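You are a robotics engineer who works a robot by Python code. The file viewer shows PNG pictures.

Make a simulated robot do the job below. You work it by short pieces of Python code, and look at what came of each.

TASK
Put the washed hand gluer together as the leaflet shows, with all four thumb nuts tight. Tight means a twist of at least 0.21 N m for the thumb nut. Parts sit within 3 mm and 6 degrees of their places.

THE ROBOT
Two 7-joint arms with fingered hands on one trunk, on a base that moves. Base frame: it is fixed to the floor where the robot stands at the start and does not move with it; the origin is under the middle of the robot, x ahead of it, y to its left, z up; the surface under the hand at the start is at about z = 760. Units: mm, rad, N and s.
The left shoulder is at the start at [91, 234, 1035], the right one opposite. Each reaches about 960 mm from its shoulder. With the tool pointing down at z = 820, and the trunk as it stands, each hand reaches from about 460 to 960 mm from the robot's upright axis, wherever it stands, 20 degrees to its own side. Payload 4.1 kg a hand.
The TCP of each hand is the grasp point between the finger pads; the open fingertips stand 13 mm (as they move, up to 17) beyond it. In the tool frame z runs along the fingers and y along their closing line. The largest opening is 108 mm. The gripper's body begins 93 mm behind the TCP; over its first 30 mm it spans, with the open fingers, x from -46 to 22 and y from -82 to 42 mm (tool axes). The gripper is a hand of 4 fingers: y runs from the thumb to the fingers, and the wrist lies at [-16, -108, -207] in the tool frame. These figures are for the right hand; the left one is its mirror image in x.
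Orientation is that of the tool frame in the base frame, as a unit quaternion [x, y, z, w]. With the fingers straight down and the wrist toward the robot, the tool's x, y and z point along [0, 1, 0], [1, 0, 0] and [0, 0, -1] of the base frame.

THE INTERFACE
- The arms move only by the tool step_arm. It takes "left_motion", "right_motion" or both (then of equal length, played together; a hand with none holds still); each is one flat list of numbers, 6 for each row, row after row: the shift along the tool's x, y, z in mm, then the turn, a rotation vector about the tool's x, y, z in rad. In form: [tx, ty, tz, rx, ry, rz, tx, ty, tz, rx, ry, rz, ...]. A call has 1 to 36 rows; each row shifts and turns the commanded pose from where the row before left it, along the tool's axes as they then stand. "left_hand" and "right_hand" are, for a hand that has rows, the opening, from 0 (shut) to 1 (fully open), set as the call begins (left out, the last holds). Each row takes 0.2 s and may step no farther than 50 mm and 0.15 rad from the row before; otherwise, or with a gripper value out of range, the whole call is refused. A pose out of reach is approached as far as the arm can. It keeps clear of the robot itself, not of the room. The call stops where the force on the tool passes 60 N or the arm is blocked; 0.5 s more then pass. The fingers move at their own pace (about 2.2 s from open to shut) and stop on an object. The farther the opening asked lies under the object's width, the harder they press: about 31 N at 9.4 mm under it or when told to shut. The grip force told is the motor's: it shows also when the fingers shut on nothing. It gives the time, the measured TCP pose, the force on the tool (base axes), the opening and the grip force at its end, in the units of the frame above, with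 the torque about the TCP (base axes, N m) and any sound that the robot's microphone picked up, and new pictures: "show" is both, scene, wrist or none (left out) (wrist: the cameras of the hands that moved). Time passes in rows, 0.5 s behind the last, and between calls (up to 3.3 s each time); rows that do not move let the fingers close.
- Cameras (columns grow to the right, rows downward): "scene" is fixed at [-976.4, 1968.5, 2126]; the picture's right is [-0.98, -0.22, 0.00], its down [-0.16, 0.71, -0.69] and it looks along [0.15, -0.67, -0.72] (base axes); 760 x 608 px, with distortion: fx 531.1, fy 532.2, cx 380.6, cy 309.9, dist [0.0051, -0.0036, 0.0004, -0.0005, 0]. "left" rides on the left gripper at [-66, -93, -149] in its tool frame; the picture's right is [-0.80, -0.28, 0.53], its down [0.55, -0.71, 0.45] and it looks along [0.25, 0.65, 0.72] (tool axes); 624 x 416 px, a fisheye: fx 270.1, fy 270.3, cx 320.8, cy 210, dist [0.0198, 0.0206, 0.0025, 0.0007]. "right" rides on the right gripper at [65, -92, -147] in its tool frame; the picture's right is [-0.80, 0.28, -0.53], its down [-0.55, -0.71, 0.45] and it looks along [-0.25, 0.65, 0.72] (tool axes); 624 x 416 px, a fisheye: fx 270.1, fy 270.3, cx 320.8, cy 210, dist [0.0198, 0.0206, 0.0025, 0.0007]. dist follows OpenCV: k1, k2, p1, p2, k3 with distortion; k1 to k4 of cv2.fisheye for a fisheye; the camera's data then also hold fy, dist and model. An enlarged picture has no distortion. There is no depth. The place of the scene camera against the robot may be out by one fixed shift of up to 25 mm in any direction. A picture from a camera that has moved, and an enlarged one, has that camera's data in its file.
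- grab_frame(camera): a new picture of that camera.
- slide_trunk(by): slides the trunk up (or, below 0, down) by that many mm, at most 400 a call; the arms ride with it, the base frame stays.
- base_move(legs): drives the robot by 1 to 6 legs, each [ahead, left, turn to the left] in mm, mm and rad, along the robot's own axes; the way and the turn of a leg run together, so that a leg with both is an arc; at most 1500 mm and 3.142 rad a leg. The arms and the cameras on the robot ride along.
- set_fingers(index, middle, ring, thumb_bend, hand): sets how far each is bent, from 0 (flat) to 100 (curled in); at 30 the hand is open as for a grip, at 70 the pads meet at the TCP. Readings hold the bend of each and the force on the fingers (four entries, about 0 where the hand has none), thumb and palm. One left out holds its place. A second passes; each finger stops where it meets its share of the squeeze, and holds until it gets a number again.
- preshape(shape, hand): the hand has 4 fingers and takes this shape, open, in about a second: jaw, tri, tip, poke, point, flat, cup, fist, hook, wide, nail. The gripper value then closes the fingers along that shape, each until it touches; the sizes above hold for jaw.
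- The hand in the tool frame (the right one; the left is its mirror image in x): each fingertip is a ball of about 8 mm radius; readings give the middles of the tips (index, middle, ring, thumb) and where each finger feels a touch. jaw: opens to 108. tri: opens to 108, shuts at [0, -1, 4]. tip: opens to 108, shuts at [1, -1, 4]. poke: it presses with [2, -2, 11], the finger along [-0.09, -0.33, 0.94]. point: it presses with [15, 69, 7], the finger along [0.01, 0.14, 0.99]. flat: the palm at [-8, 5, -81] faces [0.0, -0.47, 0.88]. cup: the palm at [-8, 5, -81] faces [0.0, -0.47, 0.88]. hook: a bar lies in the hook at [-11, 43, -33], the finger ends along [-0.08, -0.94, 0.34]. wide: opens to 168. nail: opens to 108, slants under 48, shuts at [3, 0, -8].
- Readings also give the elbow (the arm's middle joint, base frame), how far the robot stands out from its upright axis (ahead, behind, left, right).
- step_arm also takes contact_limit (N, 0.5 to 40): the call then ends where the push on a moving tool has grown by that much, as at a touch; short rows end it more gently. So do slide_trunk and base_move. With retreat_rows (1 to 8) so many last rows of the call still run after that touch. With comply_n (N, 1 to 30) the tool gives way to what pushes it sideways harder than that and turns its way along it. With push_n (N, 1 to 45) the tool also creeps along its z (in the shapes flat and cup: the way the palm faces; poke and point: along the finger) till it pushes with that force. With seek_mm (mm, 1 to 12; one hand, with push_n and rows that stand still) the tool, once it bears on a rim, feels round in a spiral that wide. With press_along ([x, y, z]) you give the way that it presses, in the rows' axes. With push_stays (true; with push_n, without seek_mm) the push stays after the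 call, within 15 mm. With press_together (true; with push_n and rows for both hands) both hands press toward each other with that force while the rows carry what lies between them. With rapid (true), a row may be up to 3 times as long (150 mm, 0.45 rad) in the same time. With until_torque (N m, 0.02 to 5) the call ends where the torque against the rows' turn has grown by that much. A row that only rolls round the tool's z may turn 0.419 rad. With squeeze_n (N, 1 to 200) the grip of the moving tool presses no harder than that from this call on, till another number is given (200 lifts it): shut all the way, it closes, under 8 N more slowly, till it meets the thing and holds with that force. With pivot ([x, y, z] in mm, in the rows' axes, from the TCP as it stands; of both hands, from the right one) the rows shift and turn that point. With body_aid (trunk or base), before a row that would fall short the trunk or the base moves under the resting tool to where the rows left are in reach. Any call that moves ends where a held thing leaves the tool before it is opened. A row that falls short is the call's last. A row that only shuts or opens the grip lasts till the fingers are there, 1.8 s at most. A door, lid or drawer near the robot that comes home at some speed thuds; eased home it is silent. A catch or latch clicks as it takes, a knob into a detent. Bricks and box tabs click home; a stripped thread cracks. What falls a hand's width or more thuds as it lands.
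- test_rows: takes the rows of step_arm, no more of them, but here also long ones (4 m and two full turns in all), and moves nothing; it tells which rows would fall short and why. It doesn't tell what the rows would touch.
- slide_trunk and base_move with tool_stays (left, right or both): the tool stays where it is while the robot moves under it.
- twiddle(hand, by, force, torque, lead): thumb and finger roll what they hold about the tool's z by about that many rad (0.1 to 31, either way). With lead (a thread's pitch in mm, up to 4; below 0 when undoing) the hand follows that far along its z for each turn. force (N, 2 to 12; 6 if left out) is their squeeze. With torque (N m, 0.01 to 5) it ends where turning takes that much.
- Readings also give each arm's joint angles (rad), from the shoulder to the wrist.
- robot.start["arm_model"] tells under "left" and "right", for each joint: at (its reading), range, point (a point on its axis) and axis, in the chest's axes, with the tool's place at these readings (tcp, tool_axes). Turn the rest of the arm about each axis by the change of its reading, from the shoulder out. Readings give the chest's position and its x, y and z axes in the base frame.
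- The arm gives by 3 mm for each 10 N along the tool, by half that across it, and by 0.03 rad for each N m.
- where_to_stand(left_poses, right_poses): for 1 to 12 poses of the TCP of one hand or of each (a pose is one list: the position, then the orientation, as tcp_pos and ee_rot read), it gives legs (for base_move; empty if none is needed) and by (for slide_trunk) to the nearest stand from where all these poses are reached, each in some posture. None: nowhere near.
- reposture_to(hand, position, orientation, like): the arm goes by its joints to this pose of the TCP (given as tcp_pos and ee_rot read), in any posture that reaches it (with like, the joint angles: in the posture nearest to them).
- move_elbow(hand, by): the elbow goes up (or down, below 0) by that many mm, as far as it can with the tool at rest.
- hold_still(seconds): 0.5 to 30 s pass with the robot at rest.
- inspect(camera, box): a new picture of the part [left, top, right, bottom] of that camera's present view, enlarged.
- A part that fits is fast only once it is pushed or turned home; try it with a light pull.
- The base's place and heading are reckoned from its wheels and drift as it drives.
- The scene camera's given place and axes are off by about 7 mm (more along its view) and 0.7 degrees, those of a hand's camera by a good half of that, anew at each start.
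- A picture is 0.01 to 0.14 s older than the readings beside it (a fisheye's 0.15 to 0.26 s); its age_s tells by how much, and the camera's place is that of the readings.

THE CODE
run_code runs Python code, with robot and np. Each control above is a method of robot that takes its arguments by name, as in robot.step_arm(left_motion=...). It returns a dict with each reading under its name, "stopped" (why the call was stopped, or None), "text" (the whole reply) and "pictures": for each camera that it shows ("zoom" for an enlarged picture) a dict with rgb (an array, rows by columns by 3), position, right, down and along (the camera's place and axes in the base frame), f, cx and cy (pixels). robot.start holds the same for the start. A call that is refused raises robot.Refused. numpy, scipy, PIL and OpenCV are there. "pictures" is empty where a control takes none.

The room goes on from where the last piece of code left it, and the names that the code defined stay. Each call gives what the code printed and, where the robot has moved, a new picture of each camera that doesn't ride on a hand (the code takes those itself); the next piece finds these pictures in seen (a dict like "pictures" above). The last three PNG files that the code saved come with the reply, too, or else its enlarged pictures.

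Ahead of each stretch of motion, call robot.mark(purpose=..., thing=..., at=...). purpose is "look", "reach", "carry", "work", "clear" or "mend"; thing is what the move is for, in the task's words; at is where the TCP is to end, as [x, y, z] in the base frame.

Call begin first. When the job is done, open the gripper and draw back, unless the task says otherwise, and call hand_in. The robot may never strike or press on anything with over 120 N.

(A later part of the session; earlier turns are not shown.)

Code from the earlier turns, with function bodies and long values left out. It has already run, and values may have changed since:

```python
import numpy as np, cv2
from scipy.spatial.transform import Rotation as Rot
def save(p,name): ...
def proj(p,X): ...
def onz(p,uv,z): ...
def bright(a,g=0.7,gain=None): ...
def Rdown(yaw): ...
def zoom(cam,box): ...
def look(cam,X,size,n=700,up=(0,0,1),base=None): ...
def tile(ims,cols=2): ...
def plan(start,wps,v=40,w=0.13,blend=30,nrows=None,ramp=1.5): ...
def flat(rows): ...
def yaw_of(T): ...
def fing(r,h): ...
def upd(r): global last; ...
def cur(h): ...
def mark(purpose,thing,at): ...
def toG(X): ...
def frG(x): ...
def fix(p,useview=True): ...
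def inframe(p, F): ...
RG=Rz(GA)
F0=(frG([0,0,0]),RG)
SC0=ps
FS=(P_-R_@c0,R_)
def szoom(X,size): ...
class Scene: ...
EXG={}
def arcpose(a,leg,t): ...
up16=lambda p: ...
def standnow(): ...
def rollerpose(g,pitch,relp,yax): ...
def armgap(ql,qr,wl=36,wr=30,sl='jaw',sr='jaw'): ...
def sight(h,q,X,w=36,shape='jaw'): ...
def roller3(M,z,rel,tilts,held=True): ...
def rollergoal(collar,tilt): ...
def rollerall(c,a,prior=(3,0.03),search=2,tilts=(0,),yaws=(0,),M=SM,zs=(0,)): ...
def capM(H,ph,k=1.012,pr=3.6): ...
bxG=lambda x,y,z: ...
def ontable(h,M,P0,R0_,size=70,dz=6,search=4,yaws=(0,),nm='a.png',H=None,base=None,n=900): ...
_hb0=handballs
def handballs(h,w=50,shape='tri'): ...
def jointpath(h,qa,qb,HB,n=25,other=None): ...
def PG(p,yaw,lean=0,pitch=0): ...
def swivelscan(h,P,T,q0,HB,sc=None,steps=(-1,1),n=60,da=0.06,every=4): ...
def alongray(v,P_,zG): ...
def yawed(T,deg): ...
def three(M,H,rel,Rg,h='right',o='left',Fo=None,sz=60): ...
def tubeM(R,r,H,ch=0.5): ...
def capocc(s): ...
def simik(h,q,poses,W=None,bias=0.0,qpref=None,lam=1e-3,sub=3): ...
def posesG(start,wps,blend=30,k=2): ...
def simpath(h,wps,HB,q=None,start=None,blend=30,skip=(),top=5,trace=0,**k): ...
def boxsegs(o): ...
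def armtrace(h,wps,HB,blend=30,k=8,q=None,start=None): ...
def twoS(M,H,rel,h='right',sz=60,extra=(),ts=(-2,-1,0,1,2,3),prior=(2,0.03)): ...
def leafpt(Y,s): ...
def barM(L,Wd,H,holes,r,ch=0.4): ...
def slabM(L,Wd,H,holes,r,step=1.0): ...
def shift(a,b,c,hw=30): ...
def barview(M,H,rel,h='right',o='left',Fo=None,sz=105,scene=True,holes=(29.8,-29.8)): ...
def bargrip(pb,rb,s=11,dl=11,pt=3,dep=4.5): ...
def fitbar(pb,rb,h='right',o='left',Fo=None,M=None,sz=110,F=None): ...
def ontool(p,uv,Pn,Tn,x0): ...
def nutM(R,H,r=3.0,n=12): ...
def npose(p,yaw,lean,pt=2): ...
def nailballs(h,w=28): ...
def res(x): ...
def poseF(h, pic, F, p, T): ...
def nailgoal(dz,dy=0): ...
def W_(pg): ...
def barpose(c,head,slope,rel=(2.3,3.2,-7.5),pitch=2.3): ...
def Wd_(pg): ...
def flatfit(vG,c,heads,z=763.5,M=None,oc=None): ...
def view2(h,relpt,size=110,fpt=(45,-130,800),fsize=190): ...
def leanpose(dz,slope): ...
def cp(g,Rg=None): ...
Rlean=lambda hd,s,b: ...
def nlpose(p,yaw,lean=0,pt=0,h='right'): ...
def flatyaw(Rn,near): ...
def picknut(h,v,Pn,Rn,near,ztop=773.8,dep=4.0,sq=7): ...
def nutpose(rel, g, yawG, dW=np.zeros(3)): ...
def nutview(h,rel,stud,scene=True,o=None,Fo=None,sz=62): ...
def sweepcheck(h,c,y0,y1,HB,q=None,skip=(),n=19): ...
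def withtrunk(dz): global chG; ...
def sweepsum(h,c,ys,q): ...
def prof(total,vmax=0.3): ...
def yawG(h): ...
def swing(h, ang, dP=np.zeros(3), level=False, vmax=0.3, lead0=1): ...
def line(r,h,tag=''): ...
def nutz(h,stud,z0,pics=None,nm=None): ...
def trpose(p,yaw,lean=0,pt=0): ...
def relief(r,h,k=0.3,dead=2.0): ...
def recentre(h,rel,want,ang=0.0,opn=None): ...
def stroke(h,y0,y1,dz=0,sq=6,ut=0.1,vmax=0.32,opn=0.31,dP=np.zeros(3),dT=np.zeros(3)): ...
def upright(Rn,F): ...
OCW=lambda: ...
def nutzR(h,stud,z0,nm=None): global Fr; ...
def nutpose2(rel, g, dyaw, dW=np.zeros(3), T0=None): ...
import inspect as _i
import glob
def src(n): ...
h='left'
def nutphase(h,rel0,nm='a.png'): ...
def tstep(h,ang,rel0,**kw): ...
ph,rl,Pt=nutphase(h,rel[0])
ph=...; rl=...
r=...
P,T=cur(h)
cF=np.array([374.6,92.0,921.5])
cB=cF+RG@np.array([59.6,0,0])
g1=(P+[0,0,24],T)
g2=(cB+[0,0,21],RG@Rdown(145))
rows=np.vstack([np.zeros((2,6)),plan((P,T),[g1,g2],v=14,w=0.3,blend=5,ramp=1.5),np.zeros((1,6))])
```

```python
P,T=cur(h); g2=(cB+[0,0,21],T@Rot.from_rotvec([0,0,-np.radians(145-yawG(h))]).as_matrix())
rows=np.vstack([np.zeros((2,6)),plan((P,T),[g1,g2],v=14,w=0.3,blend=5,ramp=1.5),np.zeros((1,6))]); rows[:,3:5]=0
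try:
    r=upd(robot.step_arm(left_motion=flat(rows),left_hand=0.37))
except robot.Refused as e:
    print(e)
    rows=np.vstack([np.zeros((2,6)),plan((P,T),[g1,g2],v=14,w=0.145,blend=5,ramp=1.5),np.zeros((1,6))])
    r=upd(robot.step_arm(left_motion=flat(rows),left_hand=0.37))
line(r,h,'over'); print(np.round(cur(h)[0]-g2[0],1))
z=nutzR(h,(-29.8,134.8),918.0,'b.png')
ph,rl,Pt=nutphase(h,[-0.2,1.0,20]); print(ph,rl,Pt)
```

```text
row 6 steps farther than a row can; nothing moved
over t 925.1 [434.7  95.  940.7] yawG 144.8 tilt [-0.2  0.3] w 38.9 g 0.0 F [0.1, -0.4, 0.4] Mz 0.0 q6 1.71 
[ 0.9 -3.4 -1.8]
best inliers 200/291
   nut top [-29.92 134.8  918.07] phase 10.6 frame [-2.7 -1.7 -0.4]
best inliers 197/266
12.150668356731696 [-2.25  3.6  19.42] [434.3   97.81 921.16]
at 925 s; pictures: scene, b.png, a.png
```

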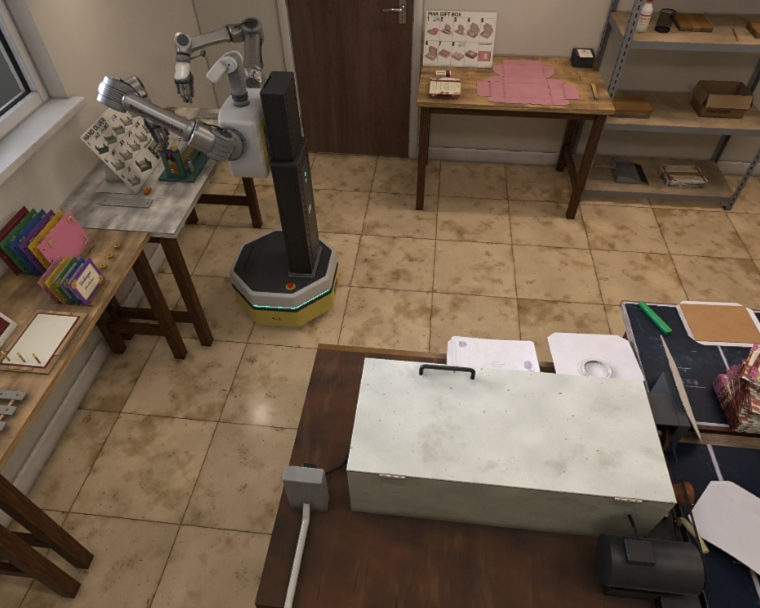

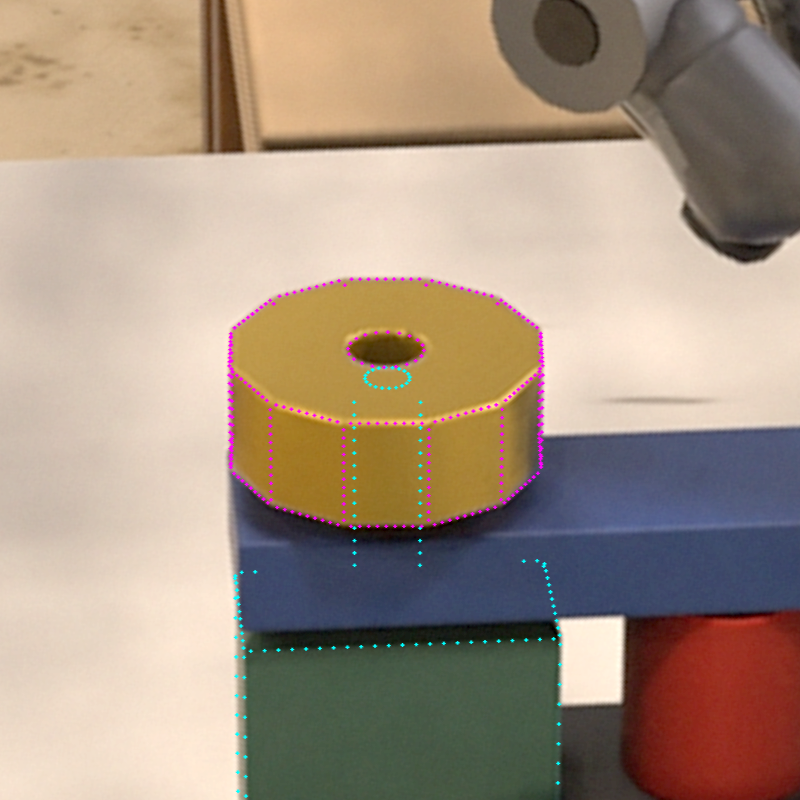

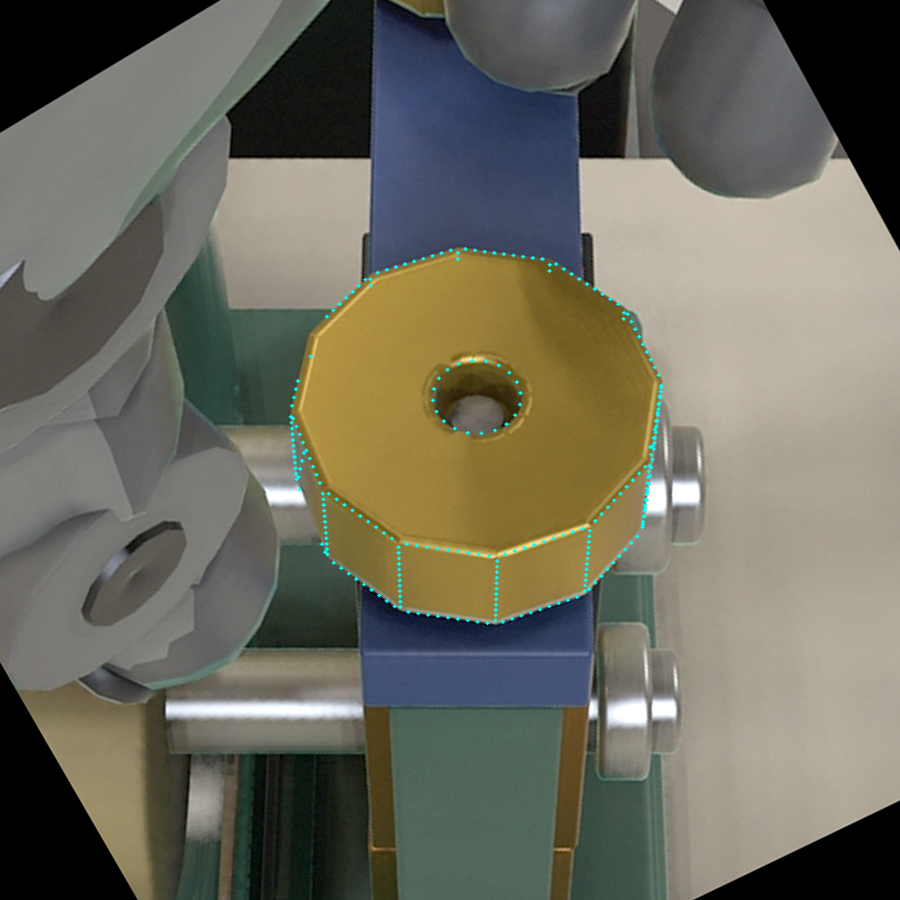

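```python
st=(29.8,134.8)
P,T=cur(h); cn=P+T@rl; Tl=Rdown(yaw_of(T)); g=(cn-Tl@np.array([-0.2,1.0,-1.2]),Tl)
mark('work','thumb nut (left back)',g[0])
rows=np.vstack([plan((P,T),[(g[0]+[0,0,13],Tl),g],v=6,blend=3,ramp=1.5),np.zeros((1,6))])
r=upd(robot.step_arm(left_motion=flat(rows),left_hand=0.33,contact_limit=5)); line(r,h,'down'); print(np.round(cur(h)[0]-g[0],1))
ph,rl,Pt=nutphase(h,[-0.2,1.0,-1.2]); print(ph,rl,Pt)
z=nutzR(h,st,918.0,'b.png')
```

```text
down t 926.6 [434.2  98.5 922.2] yawG 144.8 tilt [-0.1 -0.2] w 36.7 g 0.0 F [-0.4, 1.1, 2.9] Mz -0.01 q6 1.66 
[0.8 0.3 2.1]
best inliers 143/205
13.17158341601589 [ 0.1   1.41 -0.91] [432.06  98.1  921.96]
best inliers 183/274
   nut top [ 30.17 134.8  918.05] phase 5.0 frame [-2.3 -0.8 -0.2]
at 927 s; pictures: scene, a.png, b.png
```

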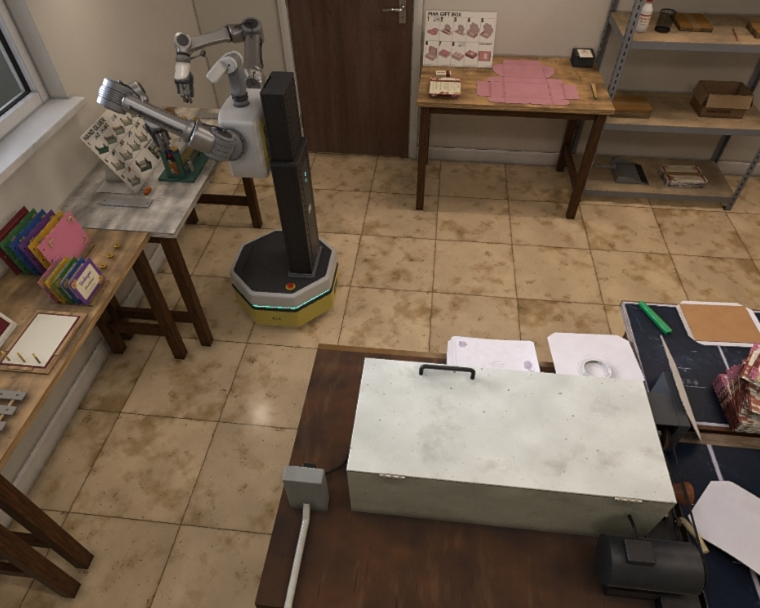

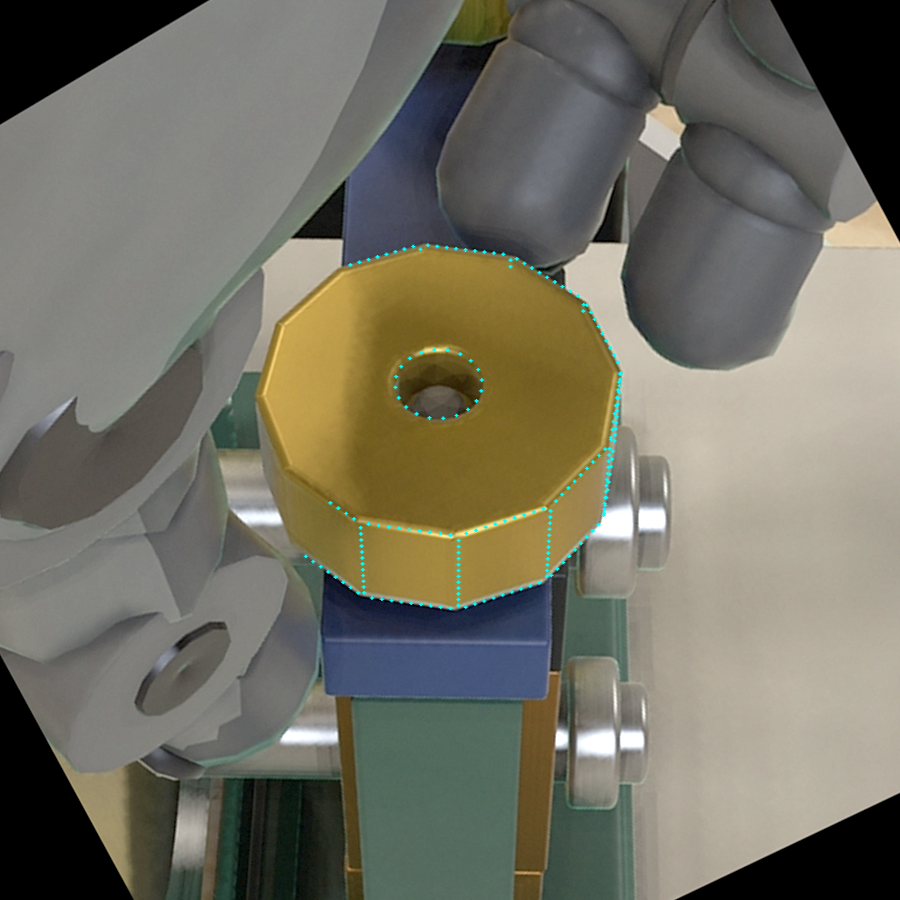

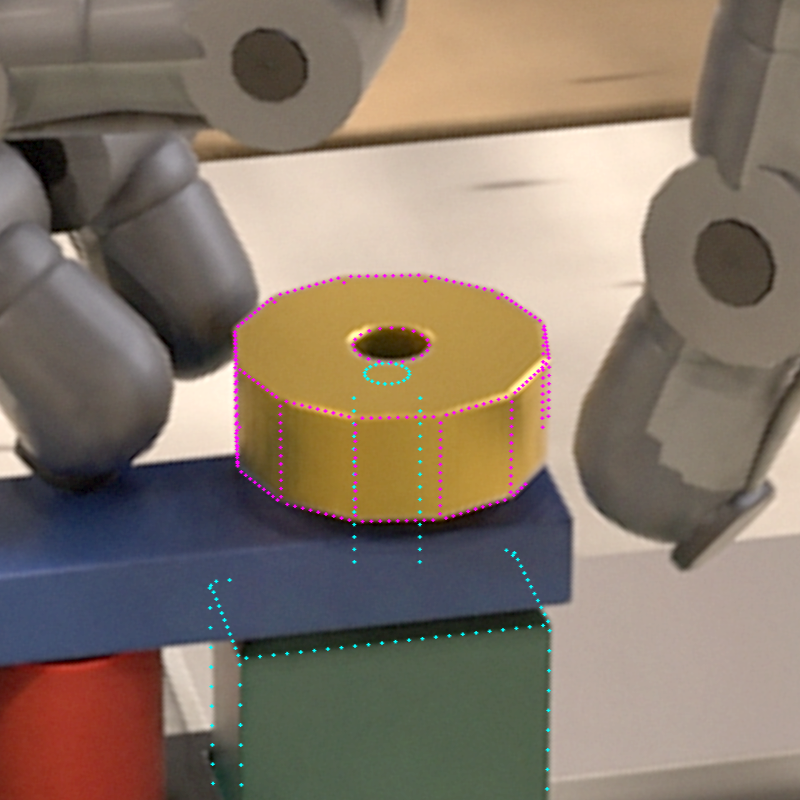

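```python
rows=np.vstack([[[0,0,-1.2,0,0,0]],np.zeros((2,6)),[[0,0,0,0,0,0.02]],[[0,0,0,0,0,0.04]]*10,np.zeros((2,6))])
r=upd(robot.step_arm(left_motion=flat(rows),left_hand=0.0,squeeze_n=21,until_torque=0.3)); line(r,h,'tighten'); fing(r,h)
ph,rl,Pt=nutphase(h,[-0.2,1.0,-1.2]); print(ph,rl,r.get('left_mean force'))
M=r['left_moment'][2]
for k in range(4):
    if M>0.27 or r['stopped']: break
    r,M,ph,rl=tstep(h,0.14,rl)
```

```text
tighten t 931.1 [434.4  96.7 921.7] yawG 121.0 tilt [ 0.1 -0.1] w 19.2 g 20.2 F [-4.3, -2.7, -0.9] Mz 0.19 q6 1.74 
   tips [[-9.5, 16.8, 4.0], [9.9, 15.6, 3.5], [27.1, -3.9, -70.5], [-0.2, -16.6, 2.6]] ff [10.3, 17.3, 0.0, 0.0, 19.9, 0.0] bend [64.0, 64.0, 100.0, 62.0] q [2.122, 0.602, -1.878, 1.705, -0.841, 1.735, 0.19]
best inliers 114/150
3.115840182818664 [-0.58  2.   -1.38] [-2.81, -2.23, 0.14]
best inliers 106/148
yaw 112.9 Mz 0.21 about nut 0.20 F [-2.47 -3.89 -0.24] phase 25.0 in tool [-0.6  1.7 -1.1] ff [9.2, 17.0, 0.0, 0.1, 20.5] tips x [-9.5, 9.4, 27.1, -0.7]  []
best inliers 111/156
yaw 105.2 Mz 0.25 about nut 0.25 F [-3.85 -4.93  0.03] phase 18.7 in tool [-0.6  1.8 -1. ] ff [7.9, 16.9, 0.0, 0.1, 20.9] tips x [-9.6, 9.4, 27.1, -0.7]  []
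best inliers 111/149
yaw 96.9 Mz 0.29 about nut 0.29 F [-3.33 -2.66  0.01] phase 11.7 in tool [-0.9  2.  -1. ] ff [9.3, 17.3, 0.0, 0.0, 20.4] tips x [-9.6, 9.4, 27.1, -0.1]  []
at 936 s; pictures: scene, a.png
```

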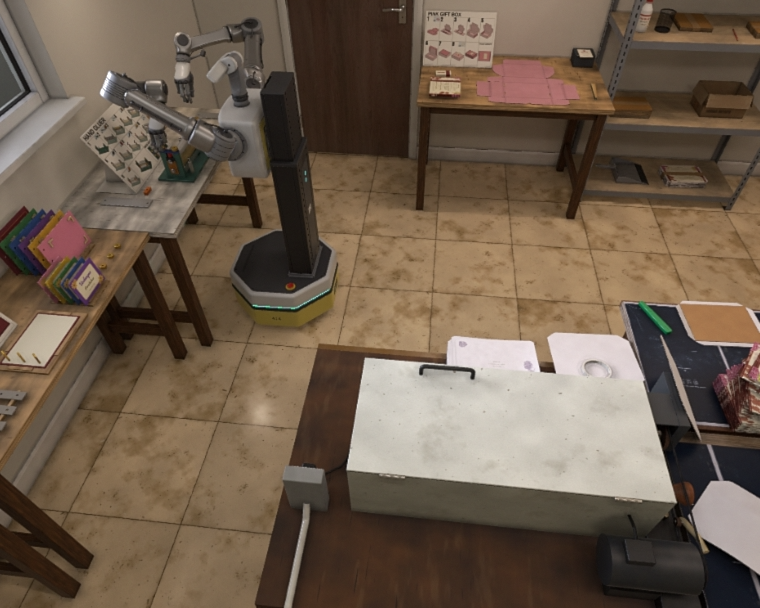

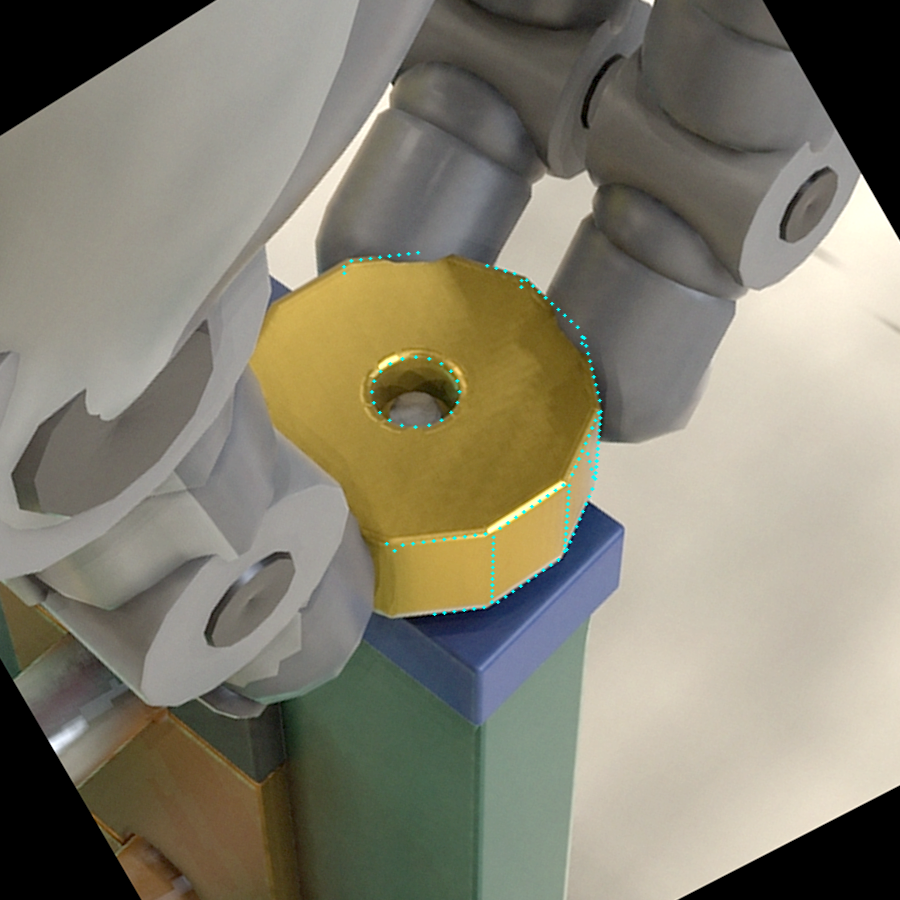

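```python
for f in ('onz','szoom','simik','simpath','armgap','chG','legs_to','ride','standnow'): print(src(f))
print(standnow())
```

```text
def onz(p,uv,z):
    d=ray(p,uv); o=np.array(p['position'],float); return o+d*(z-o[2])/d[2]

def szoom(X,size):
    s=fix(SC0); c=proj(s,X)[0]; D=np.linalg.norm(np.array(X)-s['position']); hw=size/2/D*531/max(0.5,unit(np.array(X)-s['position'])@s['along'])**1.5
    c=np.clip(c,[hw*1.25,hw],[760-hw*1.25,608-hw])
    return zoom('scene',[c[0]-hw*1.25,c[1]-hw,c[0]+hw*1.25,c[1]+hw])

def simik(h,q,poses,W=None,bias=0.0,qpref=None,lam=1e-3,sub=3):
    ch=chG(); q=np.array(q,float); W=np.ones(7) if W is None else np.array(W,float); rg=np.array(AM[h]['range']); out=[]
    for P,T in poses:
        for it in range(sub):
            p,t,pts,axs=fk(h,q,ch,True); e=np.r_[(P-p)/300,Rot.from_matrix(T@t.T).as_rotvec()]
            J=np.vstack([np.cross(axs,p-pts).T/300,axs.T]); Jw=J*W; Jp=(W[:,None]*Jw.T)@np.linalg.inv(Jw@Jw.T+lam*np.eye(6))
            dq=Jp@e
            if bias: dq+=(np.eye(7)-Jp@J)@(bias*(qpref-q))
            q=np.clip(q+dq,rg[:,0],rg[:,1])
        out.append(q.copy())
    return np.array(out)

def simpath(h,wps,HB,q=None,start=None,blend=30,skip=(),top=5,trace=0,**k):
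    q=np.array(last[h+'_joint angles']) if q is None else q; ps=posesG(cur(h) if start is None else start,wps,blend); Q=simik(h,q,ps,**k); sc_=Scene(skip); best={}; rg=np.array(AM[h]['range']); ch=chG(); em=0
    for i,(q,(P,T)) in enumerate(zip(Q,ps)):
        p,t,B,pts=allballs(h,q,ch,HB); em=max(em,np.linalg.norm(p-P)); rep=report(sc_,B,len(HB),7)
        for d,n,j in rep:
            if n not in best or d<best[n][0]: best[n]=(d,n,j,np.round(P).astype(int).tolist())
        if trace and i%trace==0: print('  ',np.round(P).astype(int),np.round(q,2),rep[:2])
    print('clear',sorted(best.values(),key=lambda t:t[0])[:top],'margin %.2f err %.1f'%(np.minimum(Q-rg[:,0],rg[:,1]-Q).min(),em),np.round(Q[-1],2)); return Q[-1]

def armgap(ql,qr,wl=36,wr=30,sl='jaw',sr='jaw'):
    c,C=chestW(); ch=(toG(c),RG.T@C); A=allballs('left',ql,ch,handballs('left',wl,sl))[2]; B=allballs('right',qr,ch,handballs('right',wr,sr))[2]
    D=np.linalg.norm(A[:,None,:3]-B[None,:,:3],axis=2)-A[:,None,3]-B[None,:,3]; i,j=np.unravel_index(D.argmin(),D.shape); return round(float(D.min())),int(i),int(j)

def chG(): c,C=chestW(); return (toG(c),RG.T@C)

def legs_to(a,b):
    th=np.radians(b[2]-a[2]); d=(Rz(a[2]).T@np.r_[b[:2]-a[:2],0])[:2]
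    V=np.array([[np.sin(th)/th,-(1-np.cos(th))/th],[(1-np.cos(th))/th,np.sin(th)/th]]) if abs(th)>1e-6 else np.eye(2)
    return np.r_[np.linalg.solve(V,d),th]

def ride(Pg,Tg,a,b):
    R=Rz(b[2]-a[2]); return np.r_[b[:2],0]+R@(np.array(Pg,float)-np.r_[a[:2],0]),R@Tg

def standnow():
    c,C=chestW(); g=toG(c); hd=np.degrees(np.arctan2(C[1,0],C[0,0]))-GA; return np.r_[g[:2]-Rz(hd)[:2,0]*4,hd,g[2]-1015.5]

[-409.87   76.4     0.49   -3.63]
at 936 s; pictures: none, as the robot has not moved
```

```python
import re
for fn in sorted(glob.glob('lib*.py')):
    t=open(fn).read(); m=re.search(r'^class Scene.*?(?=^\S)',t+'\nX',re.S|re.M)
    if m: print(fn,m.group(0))
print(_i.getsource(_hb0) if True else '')
print(EXG)
```

```text
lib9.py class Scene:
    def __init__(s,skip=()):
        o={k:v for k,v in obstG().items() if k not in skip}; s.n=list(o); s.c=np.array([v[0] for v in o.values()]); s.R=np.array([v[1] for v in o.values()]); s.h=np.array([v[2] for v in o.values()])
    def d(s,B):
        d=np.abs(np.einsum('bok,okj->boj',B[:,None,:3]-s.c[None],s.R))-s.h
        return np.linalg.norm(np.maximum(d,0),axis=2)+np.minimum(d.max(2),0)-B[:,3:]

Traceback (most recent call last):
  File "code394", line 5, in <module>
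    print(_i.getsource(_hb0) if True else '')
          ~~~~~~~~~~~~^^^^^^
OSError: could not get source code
at 936 s; pictures: none, as the robot has not moved
```

```python
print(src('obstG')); 
t=''.join(open(fn).read() for fn in sorted(glob.glob('lib*.py')))
print(re.findall(r'^def handballs\(.*?(?=^\S)',t+'\nX',re.S|re.M)[-1]); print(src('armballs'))
s=fix(SC0)
for uv in ((300,152),(410,158),(255,228),(420,208)): print(uv,np.round(toG(onz(s,uv,0)+[0,0,0])))
p=zoom('scene',[100,20,350,220]); save(p['rgb'],'a.png')
```

```text
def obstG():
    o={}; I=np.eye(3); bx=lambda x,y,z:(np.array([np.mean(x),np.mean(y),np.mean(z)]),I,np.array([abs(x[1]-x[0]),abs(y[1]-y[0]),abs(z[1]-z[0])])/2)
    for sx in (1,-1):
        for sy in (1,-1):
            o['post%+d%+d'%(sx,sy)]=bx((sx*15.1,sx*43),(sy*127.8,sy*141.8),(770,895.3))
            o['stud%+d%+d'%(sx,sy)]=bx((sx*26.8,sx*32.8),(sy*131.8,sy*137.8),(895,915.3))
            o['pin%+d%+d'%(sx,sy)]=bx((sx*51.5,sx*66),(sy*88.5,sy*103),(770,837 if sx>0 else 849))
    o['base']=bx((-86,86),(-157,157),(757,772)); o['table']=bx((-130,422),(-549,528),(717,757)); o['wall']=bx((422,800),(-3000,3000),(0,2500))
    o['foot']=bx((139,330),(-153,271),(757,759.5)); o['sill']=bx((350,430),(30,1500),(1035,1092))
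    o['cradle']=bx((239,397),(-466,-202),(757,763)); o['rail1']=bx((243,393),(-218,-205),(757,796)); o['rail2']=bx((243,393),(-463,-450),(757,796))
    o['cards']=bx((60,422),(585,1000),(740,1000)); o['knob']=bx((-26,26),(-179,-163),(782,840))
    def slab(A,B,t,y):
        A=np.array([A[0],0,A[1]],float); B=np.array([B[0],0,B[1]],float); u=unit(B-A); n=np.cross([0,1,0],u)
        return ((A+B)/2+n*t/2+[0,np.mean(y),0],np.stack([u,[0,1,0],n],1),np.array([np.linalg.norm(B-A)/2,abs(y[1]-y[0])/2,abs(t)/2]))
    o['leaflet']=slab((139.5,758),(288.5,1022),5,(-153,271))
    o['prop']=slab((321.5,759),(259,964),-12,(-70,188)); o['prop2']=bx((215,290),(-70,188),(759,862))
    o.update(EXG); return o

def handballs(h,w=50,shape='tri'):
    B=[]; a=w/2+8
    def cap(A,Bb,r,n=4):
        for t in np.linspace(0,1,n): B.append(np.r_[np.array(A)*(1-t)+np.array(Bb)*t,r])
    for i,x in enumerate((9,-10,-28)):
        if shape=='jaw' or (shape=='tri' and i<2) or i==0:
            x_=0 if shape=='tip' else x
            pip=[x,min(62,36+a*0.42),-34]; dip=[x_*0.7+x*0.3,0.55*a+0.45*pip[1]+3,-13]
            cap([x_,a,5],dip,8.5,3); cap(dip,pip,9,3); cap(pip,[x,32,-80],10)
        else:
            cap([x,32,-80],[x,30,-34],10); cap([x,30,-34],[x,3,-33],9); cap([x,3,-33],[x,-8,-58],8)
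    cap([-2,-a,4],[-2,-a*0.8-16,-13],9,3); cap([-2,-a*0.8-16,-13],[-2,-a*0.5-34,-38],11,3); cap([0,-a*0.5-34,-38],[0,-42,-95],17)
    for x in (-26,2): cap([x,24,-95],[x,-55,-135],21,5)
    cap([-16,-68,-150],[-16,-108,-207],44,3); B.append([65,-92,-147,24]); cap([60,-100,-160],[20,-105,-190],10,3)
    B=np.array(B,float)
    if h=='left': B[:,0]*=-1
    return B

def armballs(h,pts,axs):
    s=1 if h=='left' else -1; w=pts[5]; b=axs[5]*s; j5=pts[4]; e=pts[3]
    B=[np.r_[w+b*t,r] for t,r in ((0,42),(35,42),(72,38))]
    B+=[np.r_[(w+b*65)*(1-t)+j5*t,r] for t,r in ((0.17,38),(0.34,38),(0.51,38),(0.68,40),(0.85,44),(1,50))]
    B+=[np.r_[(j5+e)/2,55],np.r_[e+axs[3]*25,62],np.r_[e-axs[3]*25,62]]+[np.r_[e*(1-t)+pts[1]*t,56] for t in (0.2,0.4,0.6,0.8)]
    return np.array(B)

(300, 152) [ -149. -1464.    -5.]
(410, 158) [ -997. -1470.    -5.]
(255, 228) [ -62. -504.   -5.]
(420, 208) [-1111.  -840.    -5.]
at 936 s; pictures: a.png
```

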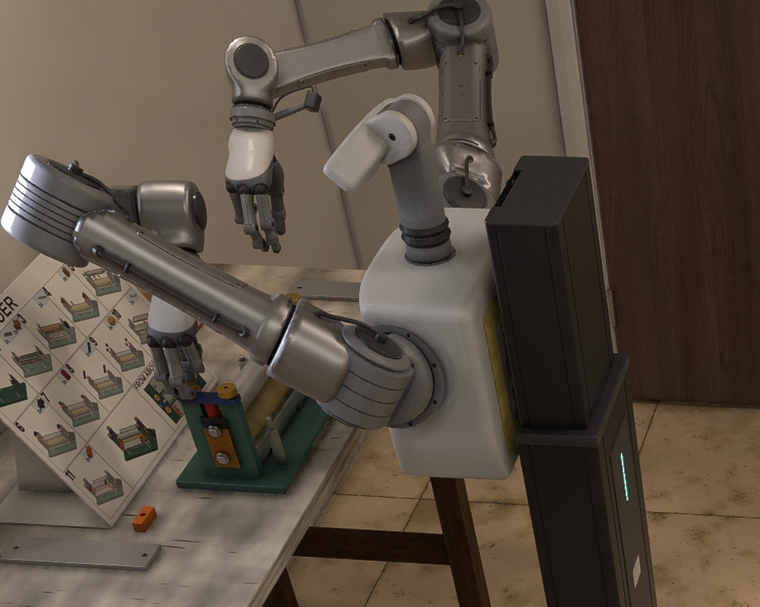

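```python
for uv in ((320,347),(620,360),(640,302)): print(uv,np.round(toG(onz(s,uv,750))))
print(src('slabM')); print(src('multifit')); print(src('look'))
vL=look('left',frG([155,335,764]),300,1000); save(vL['rgb'],'a.png')
sL=szoom(frG([155,335,764]),260); save(sL['rgb'],'b.png')
```

```text
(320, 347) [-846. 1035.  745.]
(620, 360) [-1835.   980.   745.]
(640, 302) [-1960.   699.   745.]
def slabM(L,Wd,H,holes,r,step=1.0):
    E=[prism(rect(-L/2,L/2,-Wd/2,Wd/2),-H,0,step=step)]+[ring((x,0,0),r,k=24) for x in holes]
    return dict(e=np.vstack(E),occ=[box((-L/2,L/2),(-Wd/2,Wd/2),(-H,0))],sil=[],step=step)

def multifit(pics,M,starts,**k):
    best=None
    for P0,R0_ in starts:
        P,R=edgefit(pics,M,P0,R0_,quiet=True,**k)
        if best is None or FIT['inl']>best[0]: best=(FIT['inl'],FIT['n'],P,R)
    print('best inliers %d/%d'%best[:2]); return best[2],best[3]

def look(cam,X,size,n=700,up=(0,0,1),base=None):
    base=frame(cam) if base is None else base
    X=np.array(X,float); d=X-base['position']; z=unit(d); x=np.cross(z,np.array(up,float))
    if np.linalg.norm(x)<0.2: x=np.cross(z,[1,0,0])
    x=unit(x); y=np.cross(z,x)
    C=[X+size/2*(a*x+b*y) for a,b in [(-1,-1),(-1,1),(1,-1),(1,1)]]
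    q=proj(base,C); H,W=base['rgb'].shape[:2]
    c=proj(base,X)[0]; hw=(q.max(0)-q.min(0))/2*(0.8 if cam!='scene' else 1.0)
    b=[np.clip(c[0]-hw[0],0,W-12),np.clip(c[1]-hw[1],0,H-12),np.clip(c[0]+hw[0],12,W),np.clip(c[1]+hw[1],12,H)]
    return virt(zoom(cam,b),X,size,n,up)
at 936 s; pictures: a.png, b.png
```

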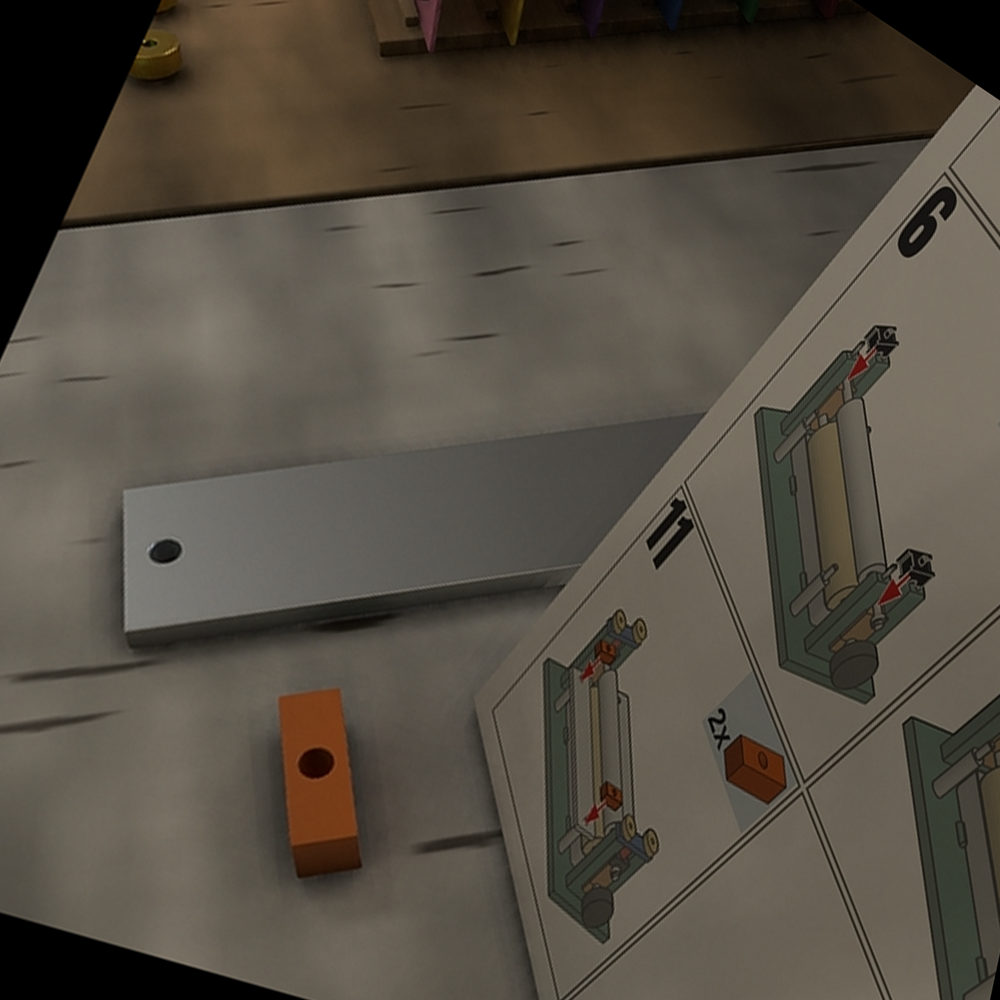

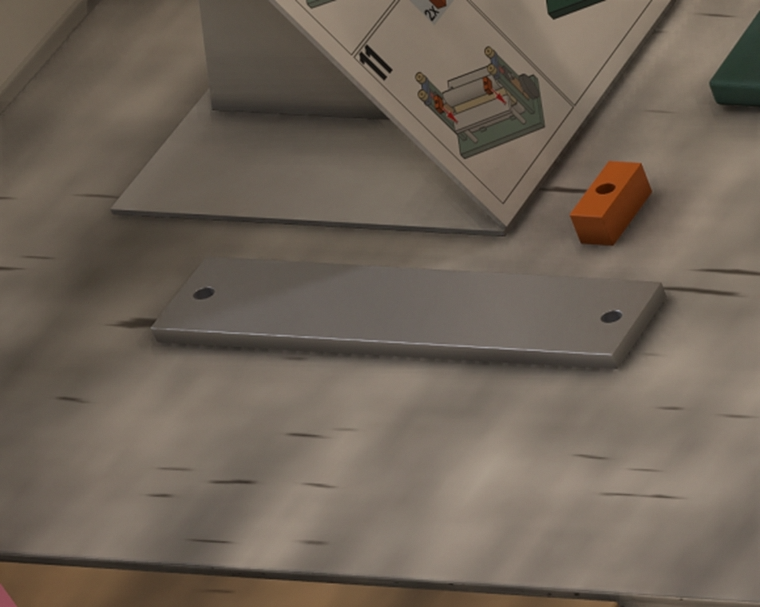

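```python
vw=look('left',frG([0,134.8,850]),200,900)
sG=inframe(sL,FS); vG=inframe(vL,(F0[0]+np.array([-2,-1.5,0]),F0[1]))
for zt in (763.3,764.3,765.3):
    A=[onz(sG,uv,zt) for uv in ((664,283),(613,355.5),(150,328),(211,257.5),(611,316),(203,293))]
    print(zt,'scene',np.round(A,1)[:,:2].tolist(),'W %.1f %.1f L %.1f %.1f holes %.1f'%(np.linalg.norm(A[0]-A[1]),np.linalg.norm(A[2]-A[3]),np.linalg.norm(A[1]-A[2]),np.linalg.norm(A[0]-A[3]),np.linalg.norm(A[4]-A[5])))
    B=[onz(vG,uv,zt) for uv in ((126,632),(124,490),(165,550.5))]; print('   L',np.round(B,1)[:,:2].tolist(),'W %.1f'%np.linalg.norm(B[0]-B[1]))
c=onz(vG,(126,632),764.3)
for dz in (6,7,8,9): print(dz,proj(vG,c-[0,0,dz])[0], proj(sG,onz(sG,(613,355.5),764.3)-[0,0,dz])[0])
v2=look('left',frG([58,332,762]),80,1000); save(bright(v2['rgb']) if True else v2['rgb'],'a.png')
```

```text
763.3 scene [[45.6, 307.7], [46.1, 363.1], [262.9, 363.8], [260.7, 309.0], [59.2, 334.5], [251.5, 335.8]] W 55.4 54.8 L 216.8 215.1 holes 192.3
   L [[46.6, 306.6], [46.2, 362.2], [57.9, 335.0]] W 55.6
764.3 scene [[44.7, 309.0], [45.2, 364.4], [261.8, 365.1], [259.7, 310.3], [58.3, 335.8], [250.4, 337.1]] W 55.4 54.8 L 216.7 215.0 holes 192.1
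   L [[46.8, 305.7], [46.4, 361.2], [58.0, 334.1]] W 55.5
765.3 scene [[43.8, 310.4], [44.3, 365.7], [260.8, 366.4], [258.6, 311.7], [57.4, 337.1], [249.4, 338.4]] W 55.3 54.7 L 216.5 214.8 holes 192.0
   L [[47.0, 304.9], [46.6, 360.2], [58.2, 333.2]] W 55.3
6 [130.2  645.46] [617.41 366.61]
7 [130.89 647.68] [618.15 368.46]
8 [131.58 649.89] [618.88 370.31]
9 [132.26 652.08] [619.62 372.15]
at 936 s; pictures: a.png
```

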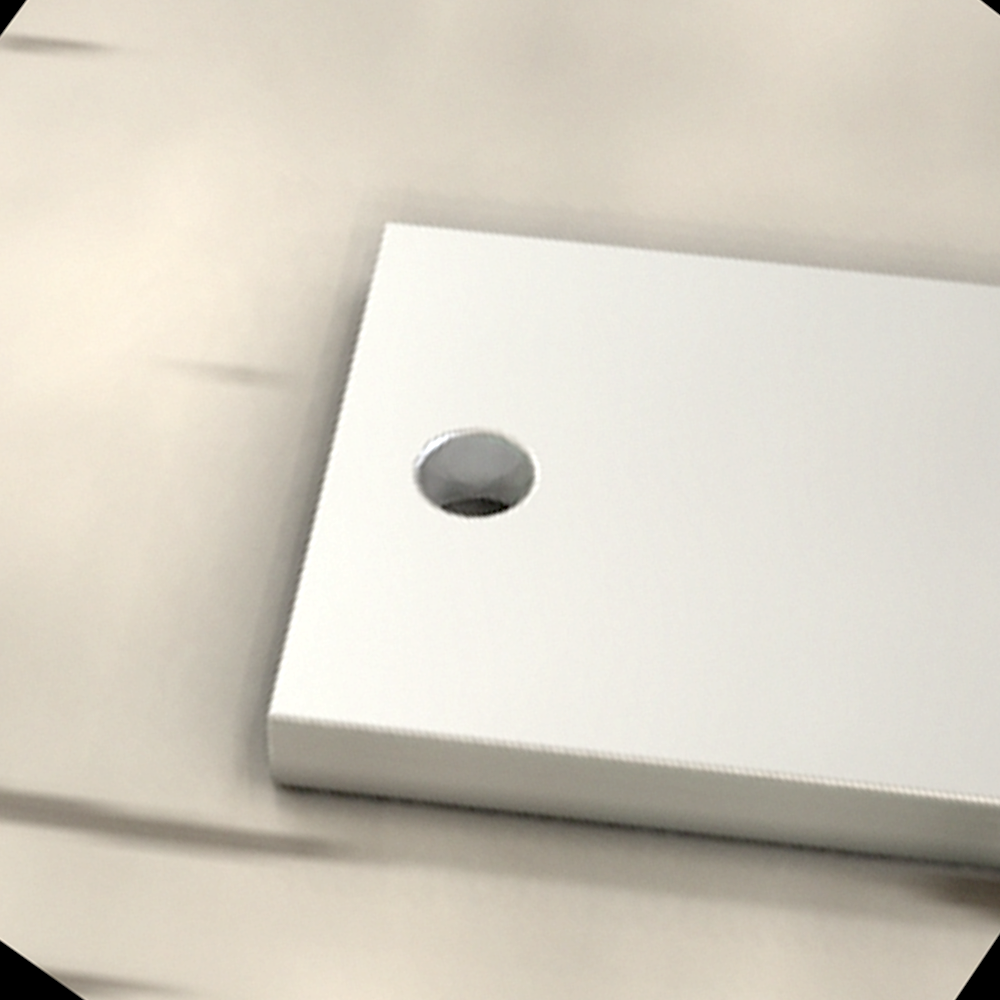

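```python
v2G=inframe(v2,(F0[0]+np.array([-2,-1.5,0]),F0[1]))
zt=763.5
c=onz(v2G,(269,714),zt); c2=onz(v2G,(386,223),zt); hc=onz(v2G,(476,473),zt)
print(c,c2,np.linalg.norm(c-c2),hc, 'hole dia',np.linalg.norm(onz(v2G,(416,470),zt)-onz(v2G,(536,478),zt)),np.linalg.norm(onz(v2G,(486,429),zt)-onz(v2G,(466,517),zt)))
m=onz(v2G,(600,751),zt)
for dz in (6,7,8): print(dz,proj(v2G,c-[0,0,dz])[0],proj(v2G,m-[0,0,dz])[0])
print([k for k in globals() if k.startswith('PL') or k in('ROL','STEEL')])
a=look('right',frG([20,0,845]),260,1000); save(bright(a['rgb']),'a.png'); b=look('right',frG([-58.8,95.8,835]),60,900); b2=look('right',frG([58.8,95.8,830]),60,900); save(tile([bright(b['rgb']),bright(b2['rgb'])]),'b.png')
```

```text
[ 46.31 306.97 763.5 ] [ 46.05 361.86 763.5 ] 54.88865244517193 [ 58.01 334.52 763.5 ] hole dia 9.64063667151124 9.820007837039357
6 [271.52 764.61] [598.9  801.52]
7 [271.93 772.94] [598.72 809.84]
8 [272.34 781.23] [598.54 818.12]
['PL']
at 936 s; pictures: a.png, b.png
```

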